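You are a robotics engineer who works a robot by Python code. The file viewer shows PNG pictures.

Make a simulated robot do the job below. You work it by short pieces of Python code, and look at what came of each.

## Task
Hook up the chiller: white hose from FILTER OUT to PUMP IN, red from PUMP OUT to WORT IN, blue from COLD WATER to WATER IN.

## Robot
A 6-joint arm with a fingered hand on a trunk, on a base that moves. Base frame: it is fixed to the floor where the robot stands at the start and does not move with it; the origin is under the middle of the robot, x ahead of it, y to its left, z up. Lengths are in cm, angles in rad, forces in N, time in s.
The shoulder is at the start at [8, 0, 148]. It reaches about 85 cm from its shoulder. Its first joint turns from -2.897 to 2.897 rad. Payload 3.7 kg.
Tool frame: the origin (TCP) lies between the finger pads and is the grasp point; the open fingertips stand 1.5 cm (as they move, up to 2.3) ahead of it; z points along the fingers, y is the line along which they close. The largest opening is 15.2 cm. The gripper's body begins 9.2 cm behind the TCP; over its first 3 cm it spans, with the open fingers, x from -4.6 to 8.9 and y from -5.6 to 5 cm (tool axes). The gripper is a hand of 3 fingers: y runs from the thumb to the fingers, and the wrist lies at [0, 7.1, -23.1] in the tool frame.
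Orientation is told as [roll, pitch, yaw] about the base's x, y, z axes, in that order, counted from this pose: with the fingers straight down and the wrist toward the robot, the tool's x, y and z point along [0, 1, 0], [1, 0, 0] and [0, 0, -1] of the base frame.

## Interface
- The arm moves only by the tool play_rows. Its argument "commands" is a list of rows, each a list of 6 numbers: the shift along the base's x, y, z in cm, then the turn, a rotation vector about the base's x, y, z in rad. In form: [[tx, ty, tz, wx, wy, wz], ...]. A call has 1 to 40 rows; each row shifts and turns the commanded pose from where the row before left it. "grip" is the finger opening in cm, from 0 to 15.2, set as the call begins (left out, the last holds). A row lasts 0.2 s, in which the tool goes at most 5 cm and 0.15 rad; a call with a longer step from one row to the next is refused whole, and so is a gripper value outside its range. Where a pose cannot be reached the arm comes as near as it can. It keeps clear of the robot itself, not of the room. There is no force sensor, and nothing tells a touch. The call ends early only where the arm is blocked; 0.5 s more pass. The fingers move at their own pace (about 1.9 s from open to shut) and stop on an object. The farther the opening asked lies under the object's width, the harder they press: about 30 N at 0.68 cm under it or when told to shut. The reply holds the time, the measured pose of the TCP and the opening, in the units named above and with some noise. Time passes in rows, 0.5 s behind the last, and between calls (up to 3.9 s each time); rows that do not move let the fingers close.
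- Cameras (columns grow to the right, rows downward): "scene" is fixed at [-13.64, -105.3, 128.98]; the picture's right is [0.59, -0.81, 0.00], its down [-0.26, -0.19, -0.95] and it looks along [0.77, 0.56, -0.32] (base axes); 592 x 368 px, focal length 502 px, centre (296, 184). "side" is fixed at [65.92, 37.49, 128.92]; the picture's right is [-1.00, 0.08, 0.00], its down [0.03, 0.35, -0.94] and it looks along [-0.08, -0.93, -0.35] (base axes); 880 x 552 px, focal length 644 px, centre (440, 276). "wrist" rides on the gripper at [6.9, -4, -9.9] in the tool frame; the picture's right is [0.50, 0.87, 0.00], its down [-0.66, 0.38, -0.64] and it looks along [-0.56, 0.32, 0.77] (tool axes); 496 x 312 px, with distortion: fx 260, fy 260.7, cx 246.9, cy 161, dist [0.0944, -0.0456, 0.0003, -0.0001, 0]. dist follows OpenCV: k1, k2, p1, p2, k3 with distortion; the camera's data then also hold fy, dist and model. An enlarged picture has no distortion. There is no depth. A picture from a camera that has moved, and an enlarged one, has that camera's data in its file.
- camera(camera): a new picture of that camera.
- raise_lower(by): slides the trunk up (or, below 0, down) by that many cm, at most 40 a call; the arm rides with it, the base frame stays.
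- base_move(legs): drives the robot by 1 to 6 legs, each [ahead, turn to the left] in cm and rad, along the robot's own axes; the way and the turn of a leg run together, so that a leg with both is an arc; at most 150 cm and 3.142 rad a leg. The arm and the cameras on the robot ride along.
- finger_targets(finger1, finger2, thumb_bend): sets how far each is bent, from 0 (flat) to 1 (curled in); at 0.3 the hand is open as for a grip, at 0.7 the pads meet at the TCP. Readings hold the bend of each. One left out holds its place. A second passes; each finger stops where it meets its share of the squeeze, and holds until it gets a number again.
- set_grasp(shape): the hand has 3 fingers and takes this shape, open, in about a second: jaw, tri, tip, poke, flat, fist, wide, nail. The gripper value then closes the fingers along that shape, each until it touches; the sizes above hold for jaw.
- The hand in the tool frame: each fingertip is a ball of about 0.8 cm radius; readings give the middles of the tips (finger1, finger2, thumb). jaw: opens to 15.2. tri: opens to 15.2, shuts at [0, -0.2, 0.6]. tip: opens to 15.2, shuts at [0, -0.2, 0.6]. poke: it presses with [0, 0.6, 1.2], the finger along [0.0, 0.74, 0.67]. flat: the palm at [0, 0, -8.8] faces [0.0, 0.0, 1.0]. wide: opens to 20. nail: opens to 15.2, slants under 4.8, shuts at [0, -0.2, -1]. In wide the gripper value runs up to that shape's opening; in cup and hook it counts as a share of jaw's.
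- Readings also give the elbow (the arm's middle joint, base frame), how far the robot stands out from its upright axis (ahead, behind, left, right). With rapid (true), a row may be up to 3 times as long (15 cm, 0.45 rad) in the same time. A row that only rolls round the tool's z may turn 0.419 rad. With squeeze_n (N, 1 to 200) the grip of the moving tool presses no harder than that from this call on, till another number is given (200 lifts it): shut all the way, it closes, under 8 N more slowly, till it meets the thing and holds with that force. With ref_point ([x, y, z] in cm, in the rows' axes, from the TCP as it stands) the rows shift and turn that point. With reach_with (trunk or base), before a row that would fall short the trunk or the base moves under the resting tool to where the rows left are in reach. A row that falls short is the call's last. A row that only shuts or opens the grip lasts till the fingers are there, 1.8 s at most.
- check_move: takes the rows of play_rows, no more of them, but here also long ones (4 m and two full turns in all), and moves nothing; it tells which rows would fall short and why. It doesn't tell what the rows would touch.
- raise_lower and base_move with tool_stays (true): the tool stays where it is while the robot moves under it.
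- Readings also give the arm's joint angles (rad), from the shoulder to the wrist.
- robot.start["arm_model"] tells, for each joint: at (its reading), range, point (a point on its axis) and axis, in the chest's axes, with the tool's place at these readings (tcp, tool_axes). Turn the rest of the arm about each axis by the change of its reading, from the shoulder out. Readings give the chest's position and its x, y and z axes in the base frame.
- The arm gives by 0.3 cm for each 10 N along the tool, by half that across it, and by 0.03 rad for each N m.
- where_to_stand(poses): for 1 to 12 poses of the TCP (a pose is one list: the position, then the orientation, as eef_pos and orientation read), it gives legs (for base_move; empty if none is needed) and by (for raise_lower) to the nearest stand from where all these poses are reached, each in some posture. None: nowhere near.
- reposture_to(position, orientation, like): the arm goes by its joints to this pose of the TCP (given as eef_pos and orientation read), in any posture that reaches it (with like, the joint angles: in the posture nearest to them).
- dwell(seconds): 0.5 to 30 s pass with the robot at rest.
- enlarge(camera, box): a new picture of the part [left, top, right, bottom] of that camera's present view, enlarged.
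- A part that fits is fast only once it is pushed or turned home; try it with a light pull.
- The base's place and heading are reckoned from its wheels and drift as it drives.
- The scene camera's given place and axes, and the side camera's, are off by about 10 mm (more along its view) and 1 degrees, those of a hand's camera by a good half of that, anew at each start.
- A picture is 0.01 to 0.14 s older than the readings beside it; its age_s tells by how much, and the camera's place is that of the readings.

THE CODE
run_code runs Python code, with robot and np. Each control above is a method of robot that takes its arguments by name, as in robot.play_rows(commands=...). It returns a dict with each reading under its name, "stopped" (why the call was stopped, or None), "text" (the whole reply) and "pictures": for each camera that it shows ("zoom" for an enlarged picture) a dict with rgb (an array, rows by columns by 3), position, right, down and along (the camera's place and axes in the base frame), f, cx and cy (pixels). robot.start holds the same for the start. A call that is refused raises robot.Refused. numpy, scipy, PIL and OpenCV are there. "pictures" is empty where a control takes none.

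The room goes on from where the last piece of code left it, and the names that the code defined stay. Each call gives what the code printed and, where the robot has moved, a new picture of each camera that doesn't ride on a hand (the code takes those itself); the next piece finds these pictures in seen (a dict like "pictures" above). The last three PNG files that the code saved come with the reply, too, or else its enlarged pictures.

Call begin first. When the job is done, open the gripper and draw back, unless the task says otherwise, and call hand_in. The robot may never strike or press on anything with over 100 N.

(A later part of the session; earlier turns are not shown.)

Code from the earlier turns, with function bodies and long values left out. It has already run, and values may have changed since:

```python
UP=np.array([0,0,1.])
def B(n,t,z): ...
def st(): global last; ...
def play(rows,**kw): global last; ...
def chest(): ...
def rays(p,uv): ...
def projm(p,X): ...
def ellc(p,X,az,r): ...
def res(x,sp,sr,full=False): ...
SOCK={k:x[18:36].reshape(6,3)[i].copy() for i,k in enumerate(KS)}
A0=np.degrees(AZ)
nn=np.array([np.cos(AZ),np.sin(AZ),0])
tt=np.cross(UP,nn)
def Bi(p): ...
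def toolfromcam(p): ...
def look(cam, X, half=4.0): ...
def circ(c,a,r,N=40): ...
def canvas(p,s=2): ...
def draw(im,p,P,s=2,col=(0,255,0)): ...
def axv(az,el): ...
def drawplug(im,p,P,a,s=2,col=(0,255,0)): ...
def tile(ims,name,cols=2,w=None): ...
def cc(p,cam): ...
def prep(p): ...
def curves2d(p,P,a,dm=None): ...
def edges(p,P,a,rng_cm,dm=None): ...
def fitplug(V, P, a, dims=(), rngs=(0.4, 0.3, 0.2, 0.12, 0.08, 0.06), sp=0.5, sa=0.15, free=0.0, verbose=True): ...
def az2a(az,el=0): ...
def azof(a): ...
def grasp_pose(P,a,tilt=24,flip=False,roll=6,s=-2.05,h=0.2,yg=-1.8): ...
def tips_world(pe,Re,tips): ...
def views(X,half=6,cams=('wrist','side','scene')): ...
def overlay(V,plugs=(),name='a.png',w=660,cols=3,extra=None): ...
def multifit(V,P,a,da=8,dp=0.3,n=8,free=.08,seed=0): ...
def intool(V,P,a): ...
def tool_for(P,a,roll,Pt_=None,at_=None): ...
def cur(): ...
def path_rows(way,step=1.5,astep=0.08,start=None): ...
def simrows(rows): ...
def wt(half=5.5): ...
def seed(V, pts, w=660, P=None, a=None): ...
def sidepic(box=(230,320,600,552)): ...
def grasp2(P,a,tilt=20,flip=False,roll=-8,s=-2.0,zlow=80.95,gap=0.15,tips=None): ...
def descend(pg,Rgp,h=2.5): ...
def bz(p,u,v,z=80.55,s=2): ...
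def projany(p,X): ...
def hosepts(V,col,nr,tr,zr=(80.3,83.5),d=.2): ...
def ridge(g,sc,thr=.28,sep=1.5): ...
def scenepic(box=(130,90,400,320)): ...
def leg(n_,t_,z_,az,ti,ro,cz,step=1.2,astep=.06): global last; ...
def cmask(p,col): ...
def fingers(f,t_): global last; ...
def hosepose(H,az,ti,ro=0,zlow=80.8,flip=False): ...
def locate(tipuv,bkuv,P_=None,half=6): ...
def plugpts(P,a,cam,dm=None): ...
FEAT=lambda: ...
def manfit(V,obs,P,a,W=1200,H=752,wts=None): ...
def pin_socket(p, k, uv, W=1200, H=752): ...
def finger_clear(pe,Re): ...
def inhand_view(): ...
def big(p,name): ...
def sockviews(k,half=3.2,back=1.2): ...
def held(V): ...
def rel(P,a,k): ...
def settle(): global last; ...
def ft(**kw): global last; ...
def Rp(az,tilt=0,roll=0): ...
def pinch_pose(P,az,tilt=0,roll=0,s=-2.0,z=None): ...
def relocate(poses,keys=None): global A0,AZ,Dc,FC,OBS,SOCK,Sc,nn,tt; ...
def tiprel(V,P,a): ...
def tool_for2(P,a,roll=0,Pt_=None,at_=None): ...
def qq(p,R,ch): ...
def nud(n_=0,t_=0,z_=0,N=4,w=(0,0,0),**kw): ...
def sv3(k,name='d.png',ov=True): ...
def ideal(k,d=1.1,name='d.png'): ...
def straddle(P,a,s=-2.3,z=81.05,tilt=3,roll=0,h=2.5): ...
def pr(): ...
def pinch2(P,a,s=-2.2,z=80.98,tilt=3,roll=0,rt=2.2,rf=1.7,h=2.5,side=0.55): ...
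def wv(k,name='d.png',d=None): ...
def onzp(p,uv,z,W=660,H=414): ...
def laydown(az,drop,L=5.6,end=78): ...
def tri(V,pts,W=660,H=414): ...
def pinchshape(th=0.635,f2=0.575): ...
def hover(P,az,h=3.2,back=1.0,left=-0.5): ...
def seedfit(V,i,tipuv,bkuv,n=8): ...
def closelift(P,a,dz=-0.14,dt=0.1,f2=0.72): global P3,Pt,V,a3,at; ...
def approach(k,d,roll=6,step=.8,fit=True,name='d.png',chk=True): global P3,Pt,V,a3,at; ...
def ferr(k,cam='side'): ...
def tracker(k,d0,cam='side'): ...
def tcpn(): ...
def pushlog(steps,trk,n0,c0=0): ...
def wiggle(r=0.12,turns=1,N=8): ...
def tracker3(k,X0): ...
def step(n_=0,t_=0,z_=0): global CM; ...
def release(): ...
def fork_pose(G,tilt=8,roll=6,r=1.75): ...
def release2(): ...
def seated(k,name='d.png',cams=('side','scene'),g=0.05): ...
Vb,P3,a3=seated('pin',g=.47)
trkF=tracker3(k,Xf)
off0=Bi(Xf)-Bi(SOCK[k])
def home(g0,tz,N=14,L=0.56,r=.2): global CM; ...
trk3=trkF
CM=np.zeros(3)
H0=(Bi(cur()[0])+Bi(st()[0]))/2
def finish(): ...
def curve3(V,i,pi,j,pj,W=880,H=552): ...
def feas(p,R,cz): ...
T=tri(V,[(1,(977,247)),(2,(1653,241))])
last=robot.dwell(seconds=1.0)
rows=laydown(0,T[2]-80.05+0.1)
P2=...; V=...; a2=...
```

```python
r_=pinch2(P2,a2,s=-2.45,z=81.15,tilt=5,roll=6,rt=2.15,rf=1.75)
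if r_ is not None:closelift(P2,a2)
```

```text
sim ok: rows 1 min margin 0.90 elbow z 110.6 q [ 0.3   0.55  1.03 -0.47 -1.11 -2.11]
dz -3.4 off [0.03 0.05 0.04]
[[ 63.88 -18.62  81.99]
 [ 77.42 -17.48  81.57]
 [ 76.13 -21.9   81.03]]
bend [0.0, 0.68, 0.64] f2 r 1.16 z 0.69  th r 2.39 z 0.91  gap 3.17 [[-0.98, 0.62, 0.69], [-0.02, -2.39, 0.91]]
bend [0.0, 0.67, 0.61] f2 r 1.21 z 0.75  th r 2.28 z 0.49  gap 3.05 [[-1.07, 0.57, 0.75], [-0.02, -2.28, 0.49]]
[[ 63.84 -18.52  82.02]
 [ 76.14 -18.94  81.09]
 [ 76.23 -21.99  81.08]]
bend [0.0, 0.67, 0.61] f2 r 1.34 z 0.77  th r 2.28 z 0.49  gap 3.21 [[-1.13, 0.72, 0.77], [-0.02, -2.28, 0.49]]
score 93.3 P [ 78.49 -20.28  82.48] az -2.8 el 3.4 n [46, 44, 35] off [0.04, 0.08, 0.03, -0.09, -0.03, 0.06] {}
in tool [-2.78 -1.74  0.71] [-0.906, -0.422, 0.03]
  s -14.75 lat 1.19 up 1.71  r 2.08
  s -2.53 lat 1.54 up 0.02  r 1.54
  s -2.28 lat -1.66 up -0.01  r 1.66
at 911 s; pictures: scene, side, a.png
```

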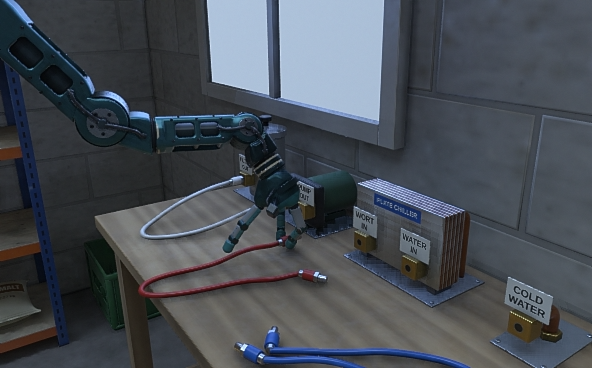

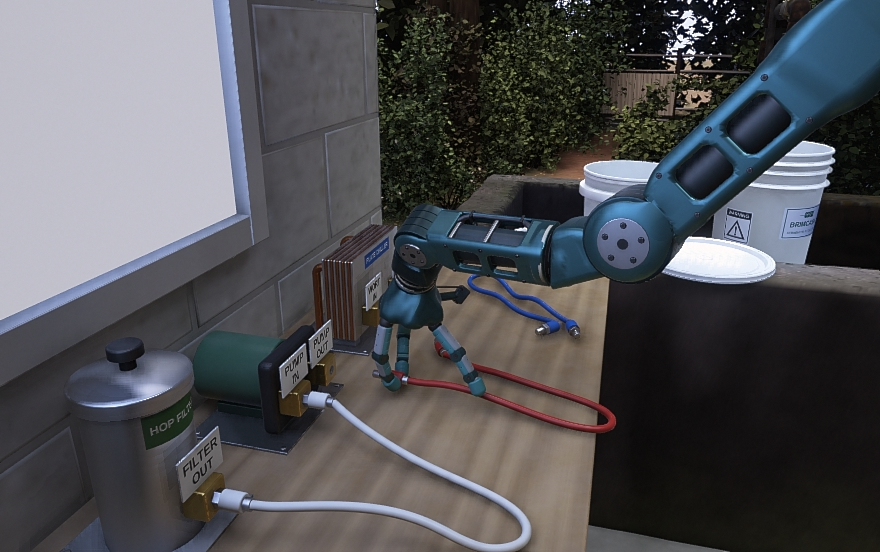

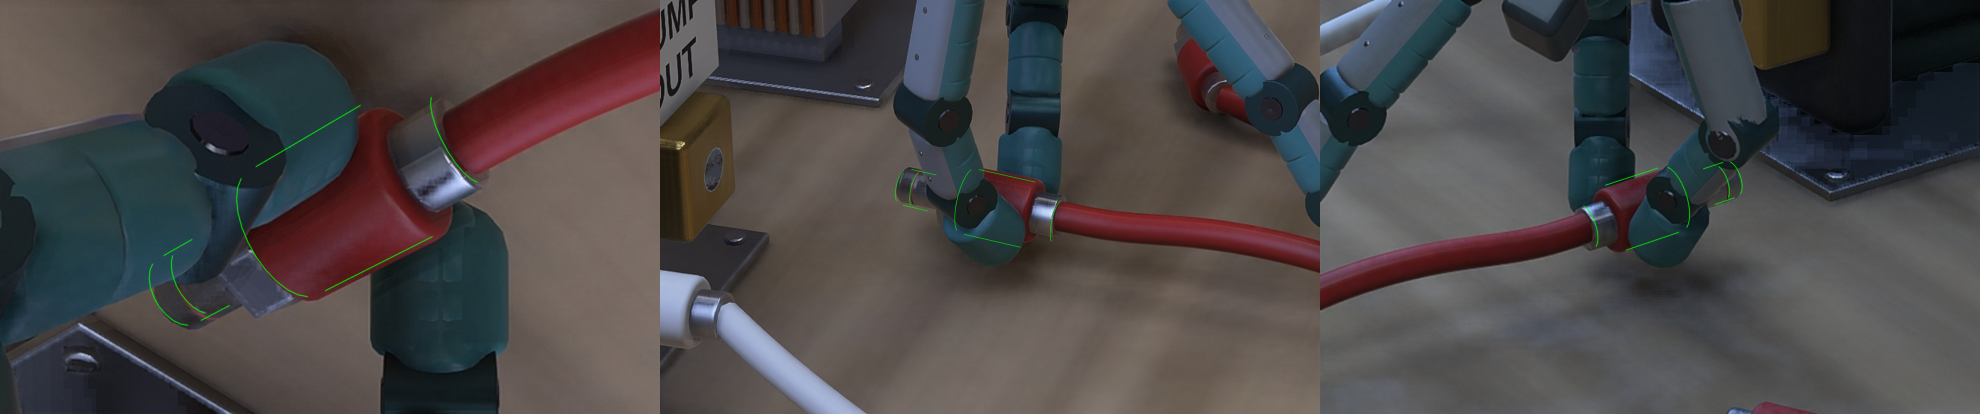

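```python
k='pout'
approach(k,4.5,name='a.png');approach(k,2.4,step=.6)
```

```text
sim ok: rows 18 min margin 0.65 elbow z 110.5 q [ 0.15  0.78  0.69 -0.53 -1.1  -1.97]
bend [0.0, 0.67, 0.61] f2 r 1.22 z 0.76  th r 2.28 z 0.49  gap 3.05 [[-1.08, 0.57, 0.76], [-0.02, -2.28, 0.49]]
score 102.1 P [ 79.48 -14.66  85.82] az 0.5 el 2.4 n [49, 47, 34] off [-0.05, -0.0, 0.05, -0.04, -0.11, -0.08] {}
nut [-4.48 -0.14  0.14] tip [-2.88 -0.13  0.21] az 0.5 el 2.4
in tool [-2.8  -1.59  0.53] [-0.913, -0.409, -0.01]
sim ok: rows 9 min margin 0.46 elbow z 111.8 q [ 0.14  0.87  0.5  -0.56 -1.07 -1.93]
bend [0.0, 0.67, 0.61] f2 r 1.22 z 0.76  th r 2.28 z 0.49  gap 3.05 [[-1.08, 0.57, 0.76], [-0.02, -2.28, 0.49]]
score 94.6 P [ 81.61 -14.27  85.71] az -0.0 el 0.9 n [50, 42, 32] off [-0.02, 0.07, 0.15, -0.08, -0.07, 0.0] {}
nut [-2.34  0.25  0.03] tip [-0.74  0.25  0.05] az -0.0 el 0.9
in tool [-2.79 -1.63  0.58] [-0.911, -0.411, -0.02]
at 915 s; pictures: scene, side, a.png, d.png
```

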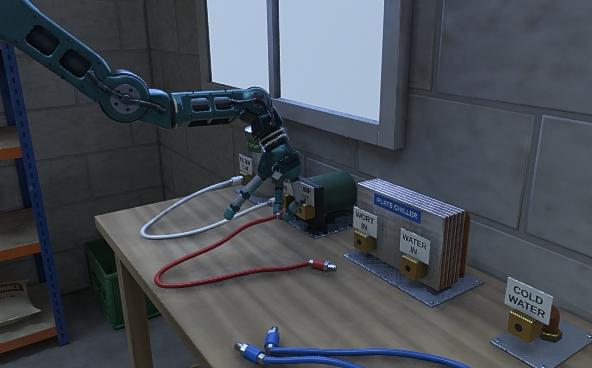

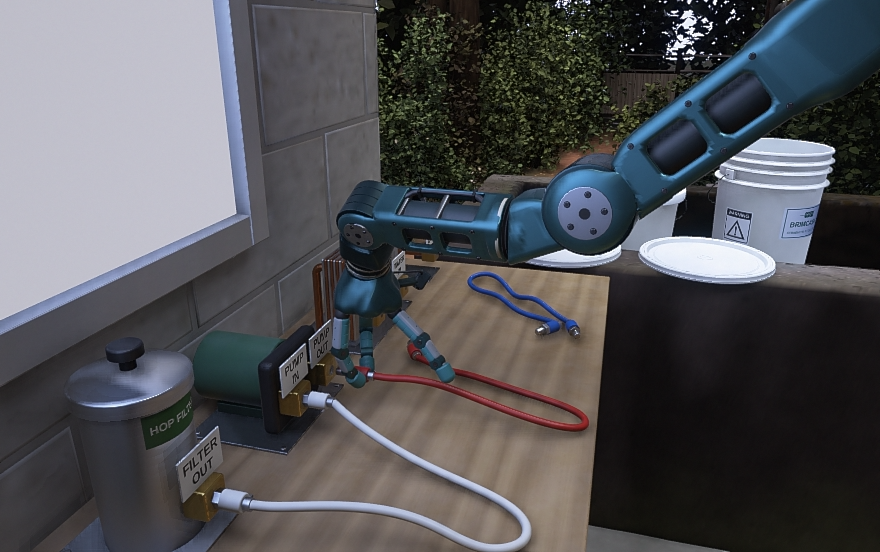

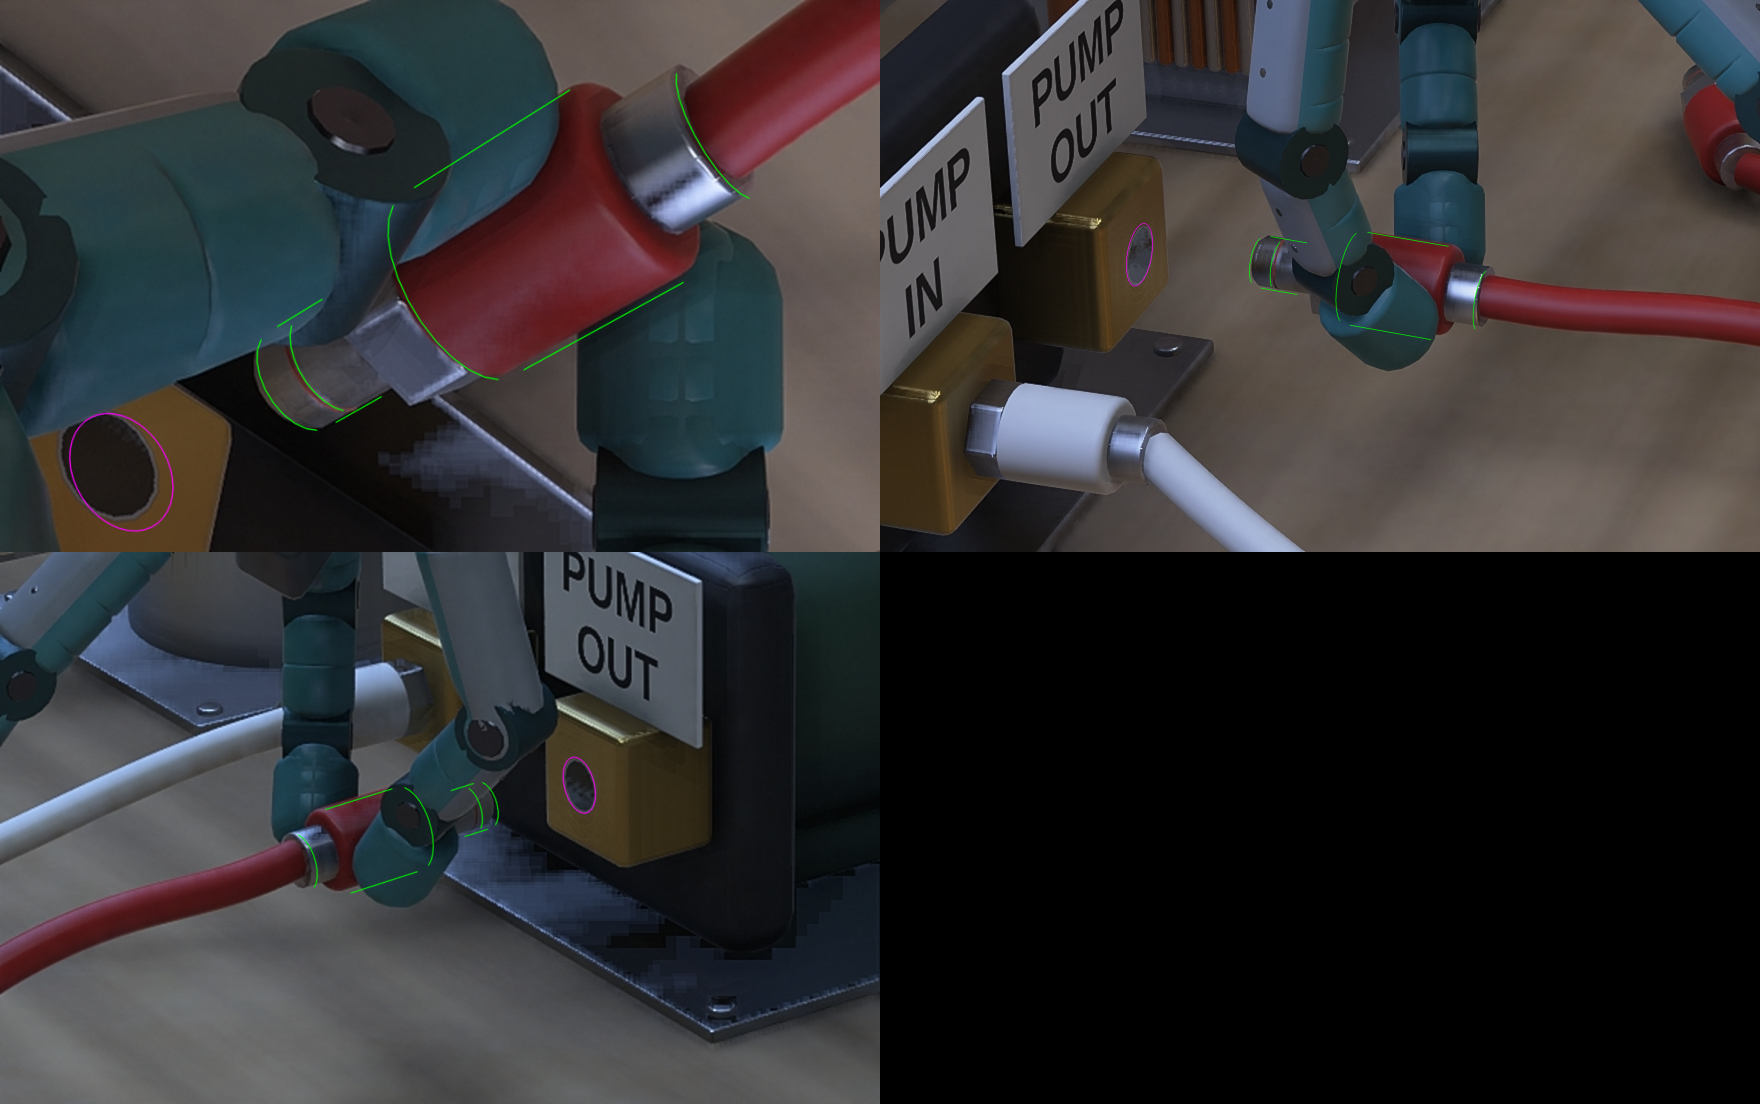

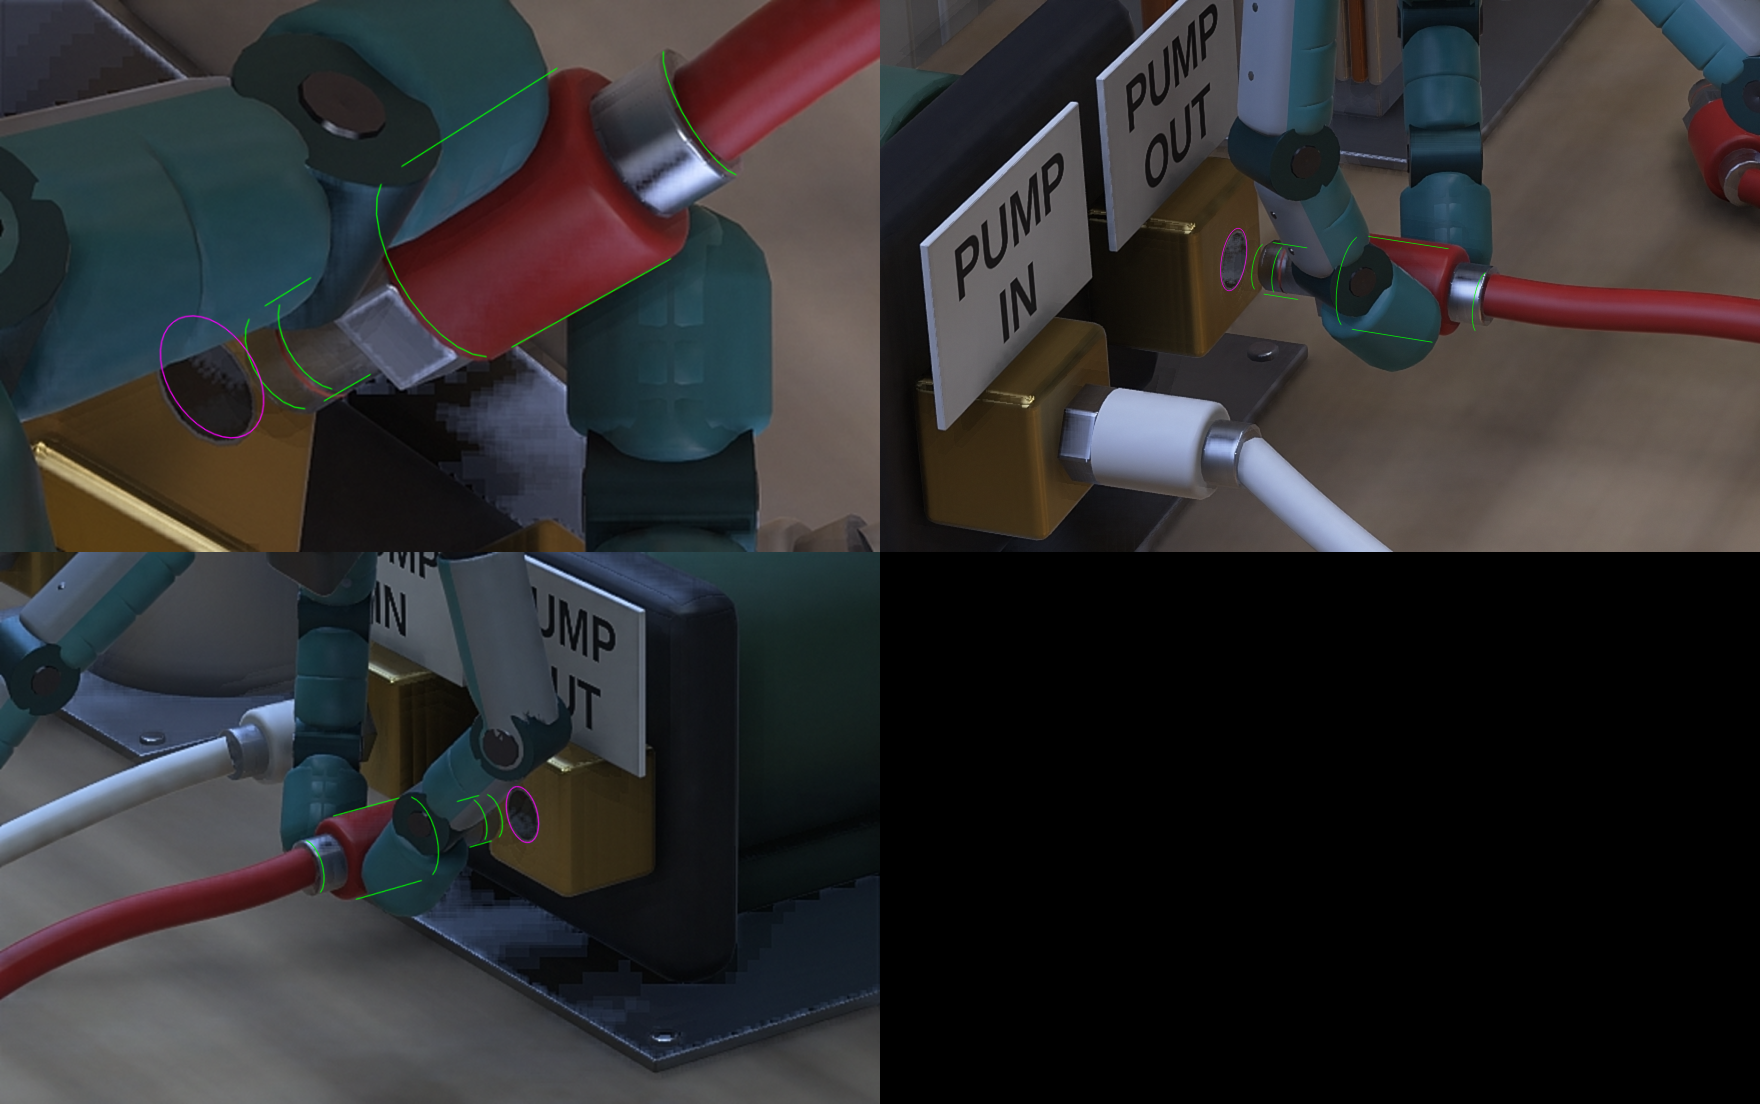

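```python
def fs(k,P,a,name='d.png',half=2.2):
    X=P-1.0*a
    Vb=[look(c,X,half) for c in ('side','scene')]
    P_,a_=multifit(Vb,P,a,da=2,dp=.12,n=8);rel(P_,a_,k)
    overlay(Vb,[(P_,a_)],name,extra=[circ(SOCK[k],nn,.73)],w=880,cols=2);return P_,a_
P4,a4=fs(k,P3,a3)
```

```text
score 65.3 P [ 81.47 -14.35  85.76] az 0.5 el 0.9 n [43, 32] off [-0.01, -0.02, -0.03, 0.01] {}
nut [-2.49  0.17  0.08] tip [-0.89  0.19  0.1 ] az 0.5 el 0.9
at 915 s; pictures: d.png
```

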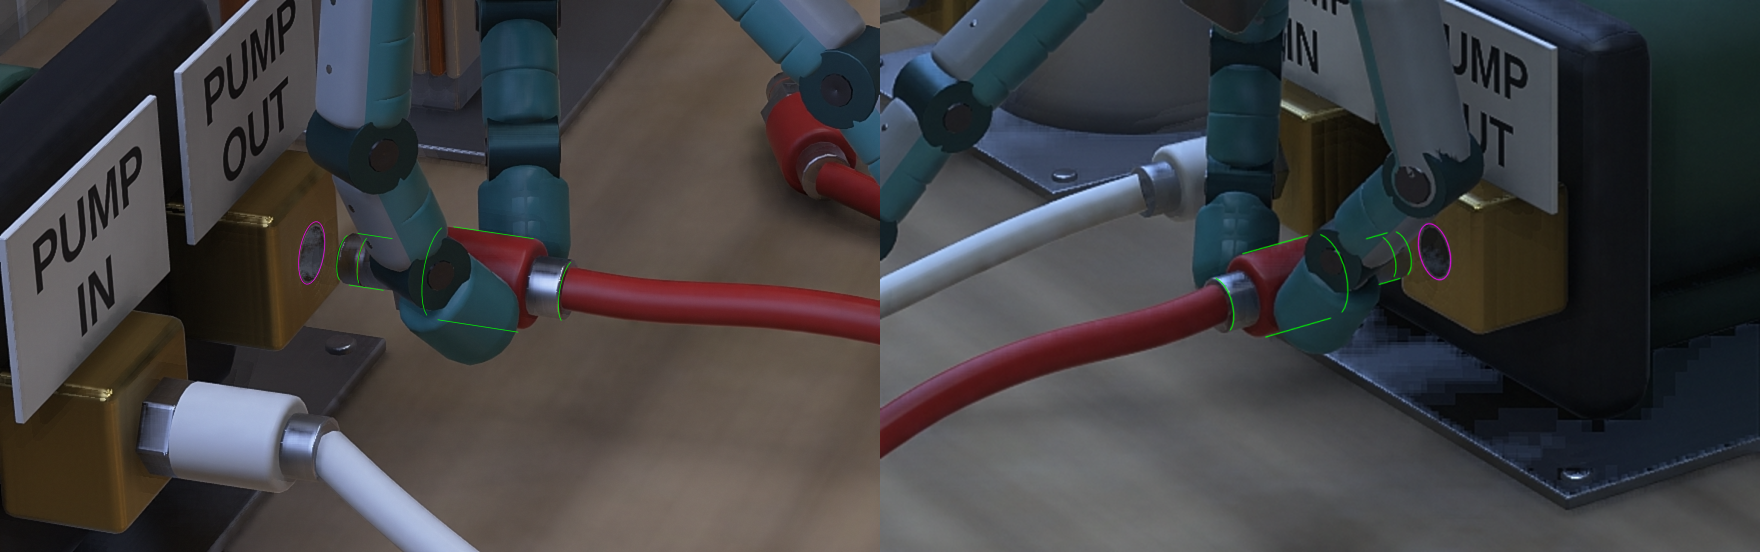

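```python
def starttrk(k,P,a):
    global trk3,trkF,CM,H0,g0,off0
    Xf=P-3.6*a;trk3=trkF=tracker3(k,Xf);CM=np.zeros(3);H0=(Bi(cur()[0])+Bi(st()[0]))/2
    g0=-(P-SOCK[k])@nn;off0=Bi(Xf)-Bi(SOCK[k]);print('g0 %.2f'%g0,'ferrule rel',off0)
nud(0.45,-0.22,-0.11,3)
P4,a4=fs(k,P4+.45*nn-.22*tt-.11*UP,a4,'a.png')
```

```text
score 66.2 P [ 81.82 -14.72  85.68] az -0.4 el 0.5 n [43, 30] off [-0.02, 0.02, -0.03, -0.03] {}
nut [-2.14 -0.19 -0.01] tip [-0.54 -0.2   0.01] az -0.4 el 0.5
at 916 s; pictures: scene, side, a.png
```

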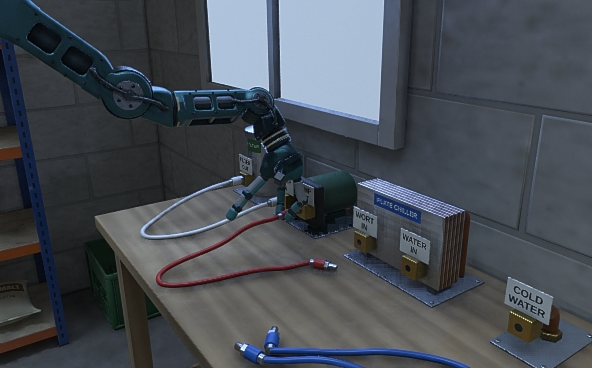

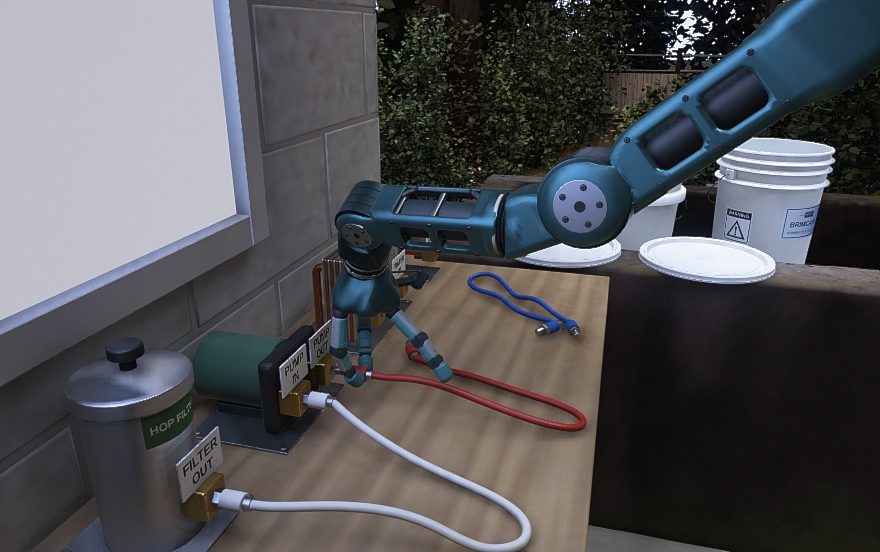

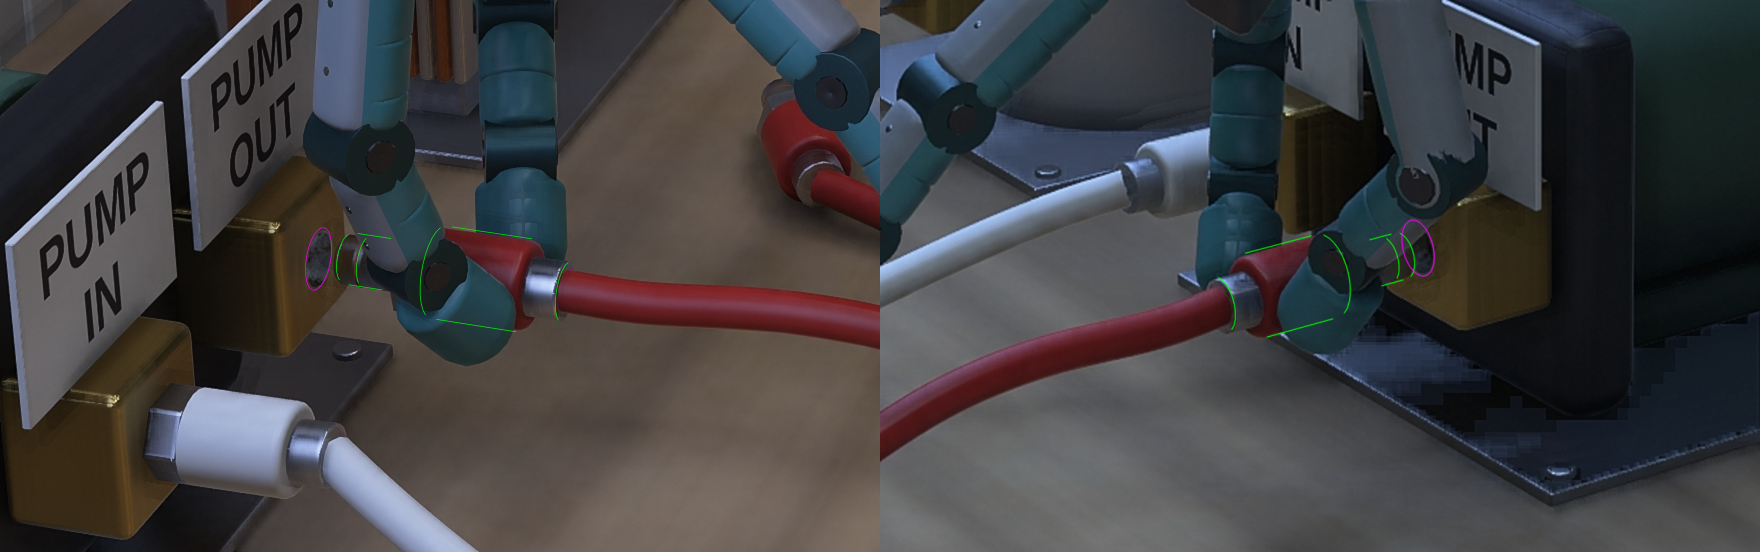

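```python
starttrk(k,P4,a4)
step(0.3,0.12,0)
x=trk3()[0]
step(0.2,np.clip(0.15-x[1],-.1,.1),np.clip(-0.02-x[2],-.1,.1))
step(0.3);step(0.3);pr()
overlay([look('wrist',SOCK[k]-1.6*nn,4.2),ferr(k),ferr(k,'scene')],[],'a.png',w=880,cols=2)
```

```text
g0 2.14 ferrule rel [-5.74 -0.17 -0.03]
cmd [0.3  0.12 0.  ] hand [0.47 0.2  0.03] plug [0.34 0.2  0.01] 0.0 [0.99, 0.97]
cmd [ 0.5   0.07 -0.03] hand [0.67 0.01 0.03] plug [ 0.57  0.07 -0.  ] 0.0 [0.98, 0.97]
cmd [ 0.8   0.07 -0.03] hand [0.94 0.04 0.08] plug [ 0.8   0.05 -0.04] 0.0 [0.98, 0.95]
cmd [ 1.1   0.07 -0.03] hand [1.06 0.14 0.05] plug [ 0.97  0.11 -0.02] 0.0 [0.99, 0.96]
bend [0.0, 0.67, 0.61] f2 r 1.30 z 0.87  th r 2.28 z 0.49  gap 3.14 [[-1.14, 0.63, 0.87], [-0.02, -2.28, 0.49]]
at 919 s; pictures: scene, side, a.png
```

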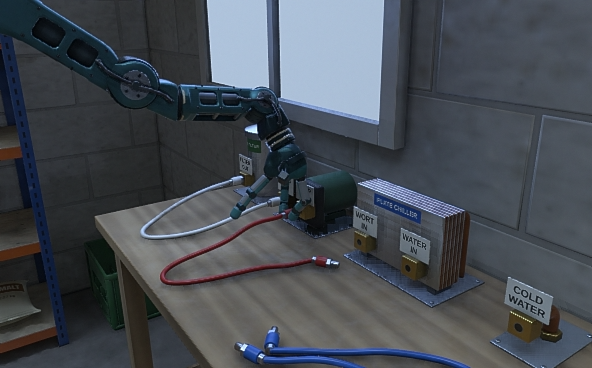

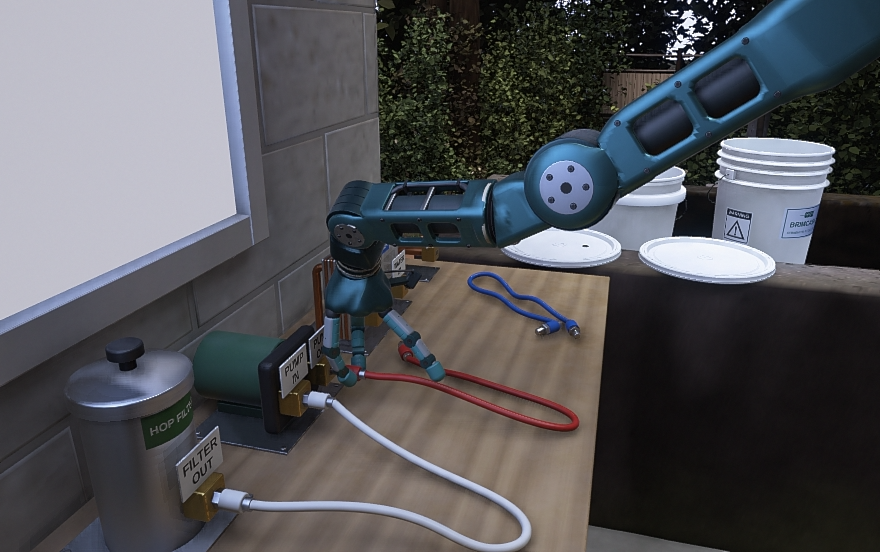

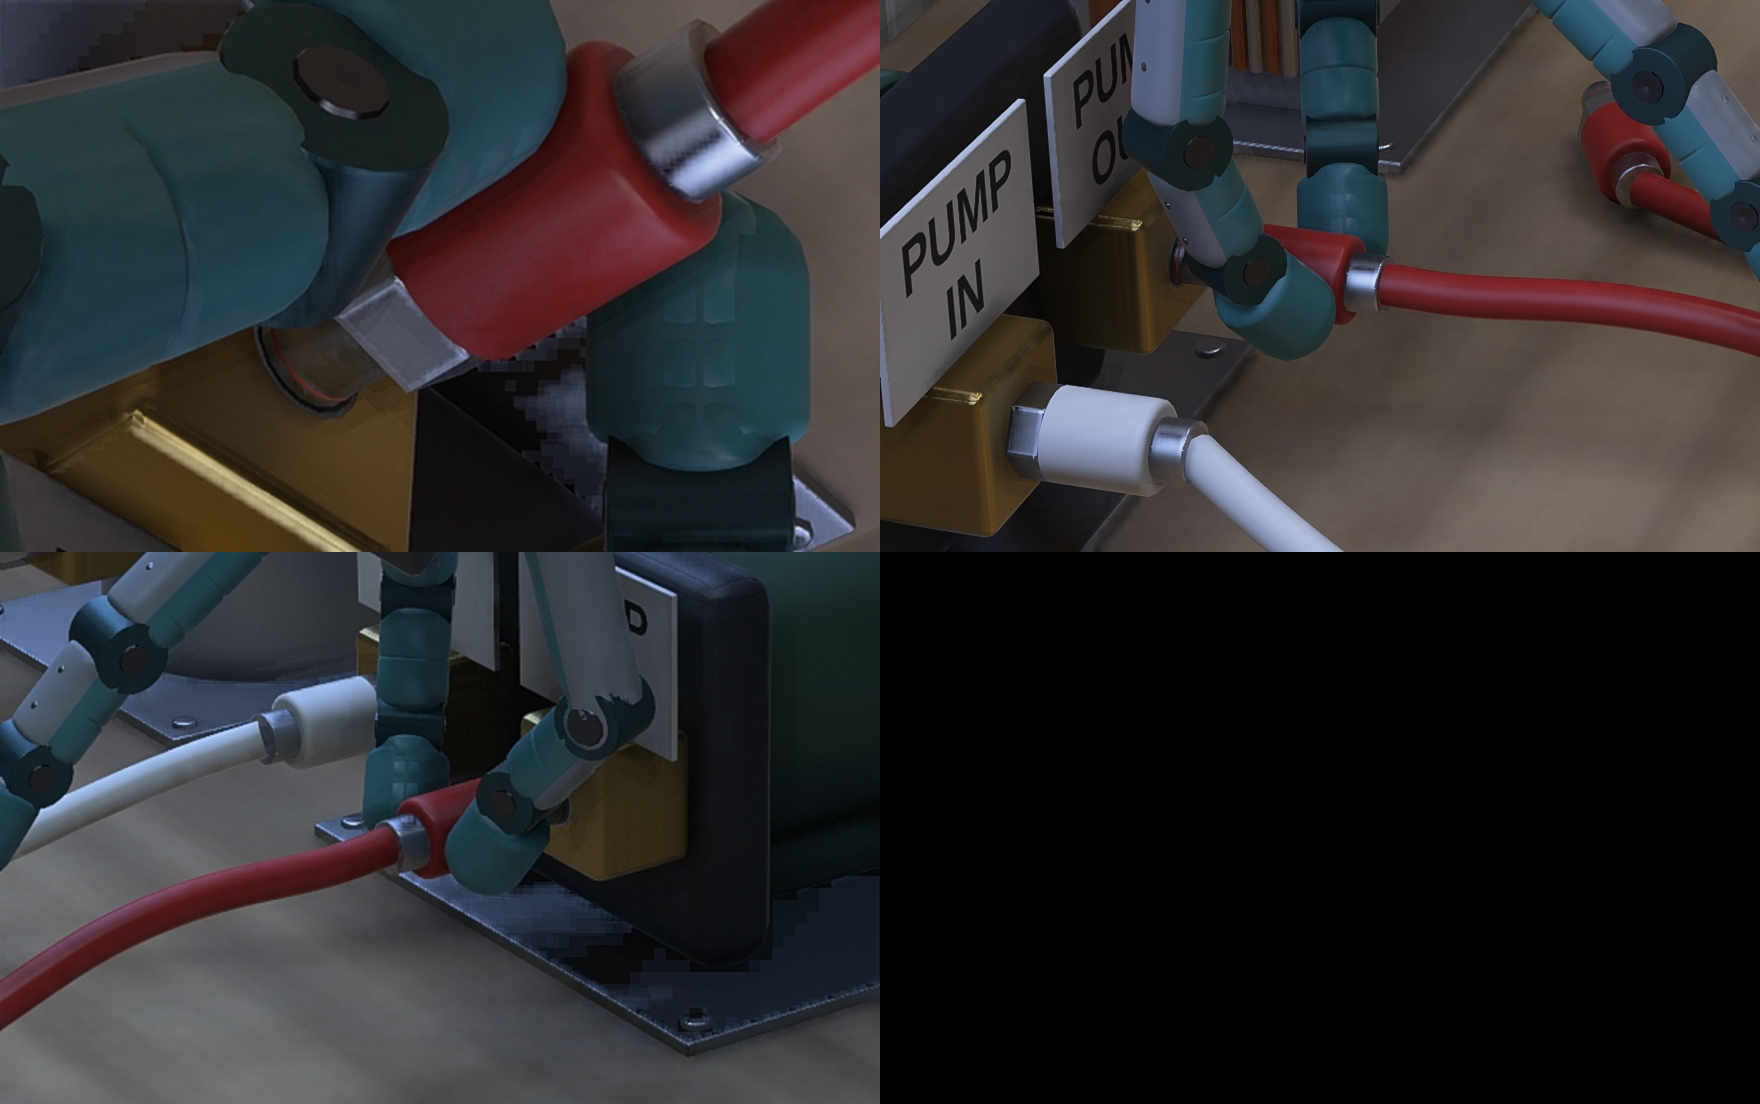

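```python
ok=simrows([[*(nn*.5),0,0,0]]*5)
x=trk3()[0];P5=P4+x[0]*nn+x[1]*tt+x[2]*UP
if ok:
    starttrk(k,P5,a4)
    step(.3);step(.3);step(.25)
    home(g0,(0.0,0.0),N=8,r=.2)
    overlay([look('wrist',SOCK[k]-2.0*nn,4.2)],[],'a.png',w=880,cols=1)
```

```text
IK fails at [ 81.23 -14.23  86.24] [ 0.14  0.98  0.26 -0.6  -0.95 -1.84]
at 919 s; pictures: 2311_zoom.png, 2312_zoom.png
```

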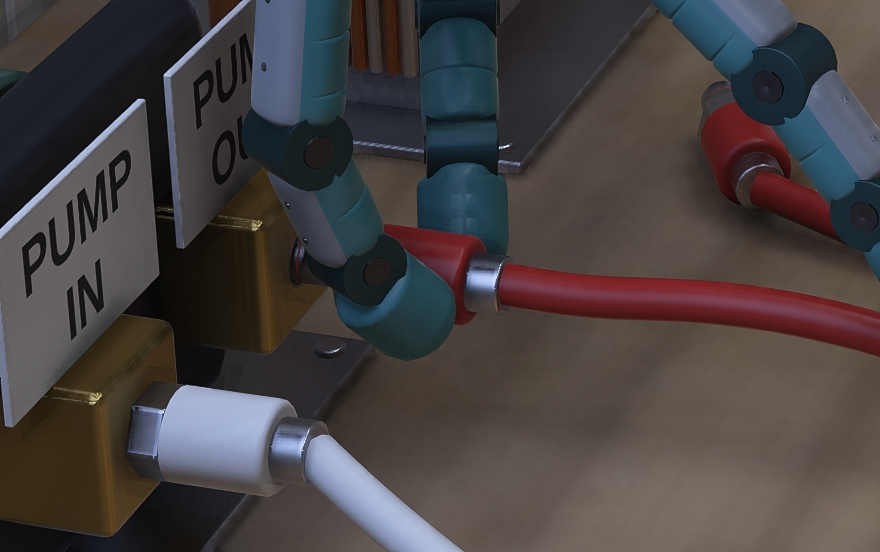

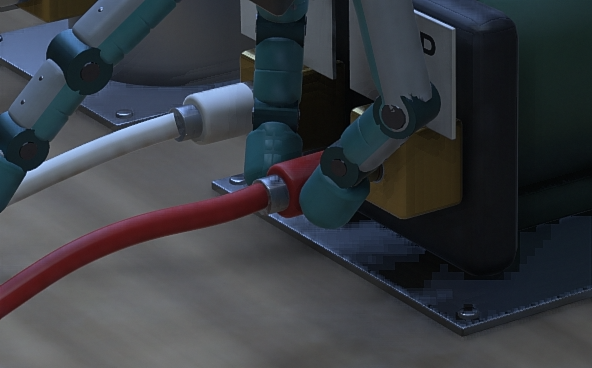

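```python
step(-0.6);step(-0.9)
last=robot.raise_lower(by=-7.0,tool_stays=True);print(chest(),last['joint angles']);pr()
print(simrows([[*(nn*.5),0,0,0]]*9))
x=trk3();print(x);x=x[0]
P4,a4=fs(k,P4+x[0]*nn+x[1]*tt+x[2]*UP,a4,'a.png')
```

```text
cmd [ 0.5   0.07 -0.03] hand [0.6  0.01 0.01] plug [ 0.55  0.1  -0.02] 0.0 [0.98, 0.96]
cmd [-0.4   0.07 -0.03] hand [-0.27  0.2  -0.03] plug [-0.37  0.19 -0.07] 0.0 [0.99, 0.96]
(15.36, -8.38, np.float64(-0.35992940474108925), 131.33) [0.152, 0.7, 0.0, 1.098, -0.478, -1.438, -2.152]
bend [0.0, 0.67, 0.61] f2 r 1.35 z 0.80  th r 2.26 z 0.50  gap 3.18 [[-1.16, 0.69, 0.8], [0.0, -2.26, 0.5]]
sim ok: rows 9 min margin 0.59 elbow z 108.1 q [ 0.14  0.93  0.63 -0.51 -1.23 -2.03]
True
(array([-0.35,  0.19, -0.  ]), 0.0, [0.99, 0.95])
score 66.2 P [ 81.49 -14.59  85.73] az -1.0 el 1.6 n [42, 32] off [-0.01, 0.03, -0.01, -0.03] {}
nut [-2.46 -0.07  0.04] tip [-0.86 -0.09  0.09] az -1.0 el 1.6
at 924 s; pictures: scene, side, a.png
```

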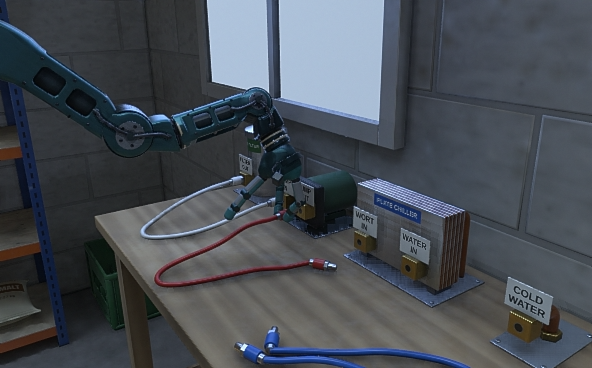

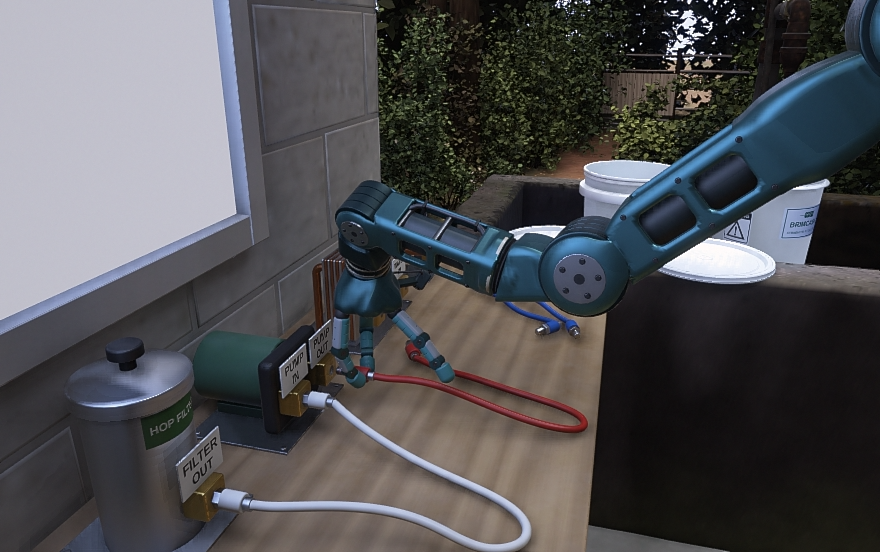

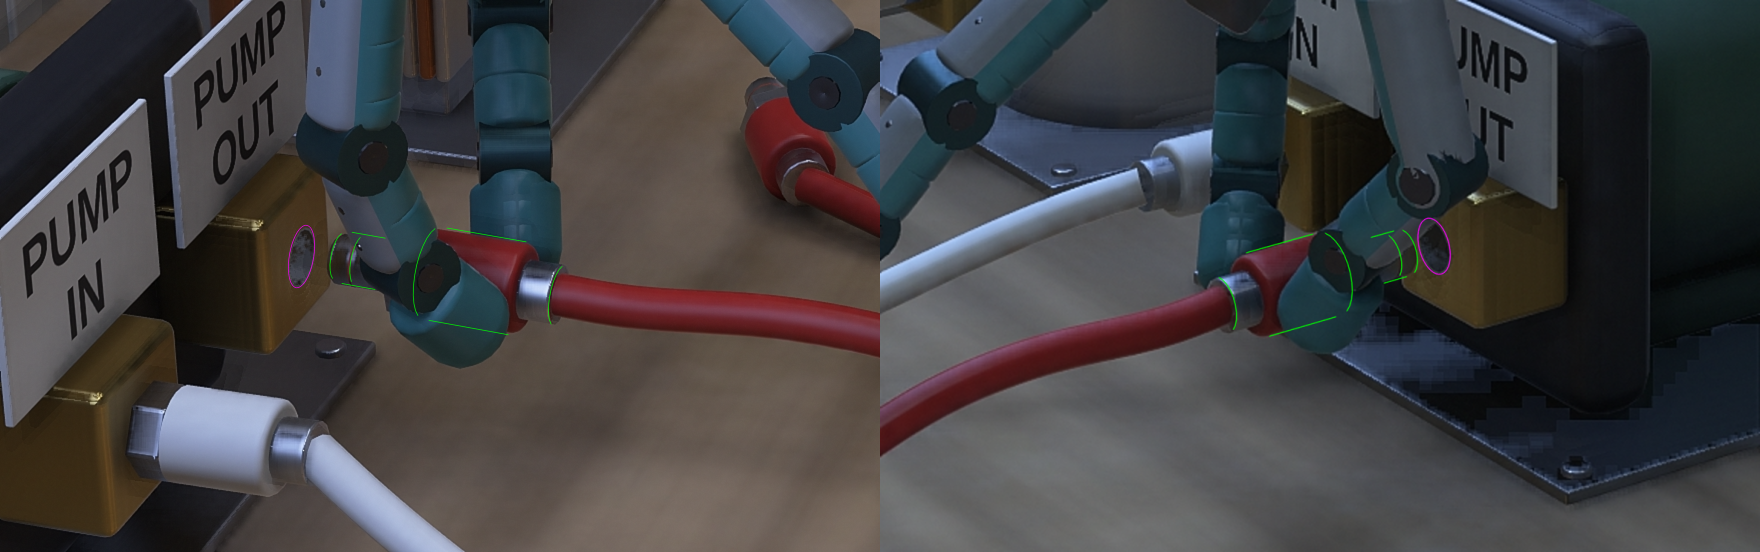

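```python
def feed(k,P,a,tb=(-0.05,0.0),upto=1.15):
    # feed the pin in with feedback until the gap is `upto`; returns the pose estimate
    starttrk(k,P,a);tip=Bi(P+1.6*a)-Bi(SOCK[k]);tg=np.array(tb)-tip[1:];x=np.zeros(3)
    for i in range(10):
        rem=g0-x[0]-upto
        if rem<0.06:break
        e=np.clip(0.8*(tg-x[1:]),-.15,.15)
        dn=min(0.35,rem)
        if g0-x[0]-dn<1.68 and g0-x[0]>1.5 and np.abs(tg-x[1:]).max()>0.13:dn=0.001
        step(dn,*e);x=trk3()[0]
        h=(Bi(cur()[0])+Bi(st()[0]))/2-H0
        if CM[0]-h[0]>0.3 or h[0]-x[0]>0.35:print('resistance');break
    return P+x[0]*nn+x[1]*tt+x[2]*UP
nud(0.3,0,0,2);P4=P4+0.3*nn
P4,a4=fs(k,P4,a4,'a.png')
P5=feed(k,P4,a4);pr()
overlay([look('wrist',SOCK[k]-1.6*nn,4.2),ferr(k),ferr(k,'scene')],[],'b.png',w=880,cols=2)
```

```text
score 64.3 P [ 81.76 -14.56  85.64] az -1.1 el 2.1 n [41, 33] off [0.01, 0.03, -0.02, -0.04] {}
nut [-2.19 -0.03 -0.04] tip [-0.59 -0.06  0.02] az -1.1 el 2.1
g0 2.19 ferrule rel [-5.79  0.04 -0.17]
cmd [ 0.35  0.01 -0.01] hand [ 0.28 -0.08  0.12] plug [ 0.35 -0.04  0.07] 0.0 [0.99, 0.95]
cmd [ 0.7   0.05 -0.08] hand [0.67 0.04 0.07] plug [ 0.67  0.   -0.04] 0.0 [0.98, 0.97]
cmd [ 1.05  0.07 -0.06] hand [ 0.97 -0.01  0.09] plug [1.01 0.04 0.04] 0.02 [0.98, 0.96]
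bend [0.0, 0.67, 0.61] f2 r 1.35 z 0.80  th r 2.21 z 0.53  gap 3.12 [[-1.16, 0.69, 0.8], [-0.03, -2.21, 0.53]]
at 927 s; pictures: scene, side, a.png, b.png
```

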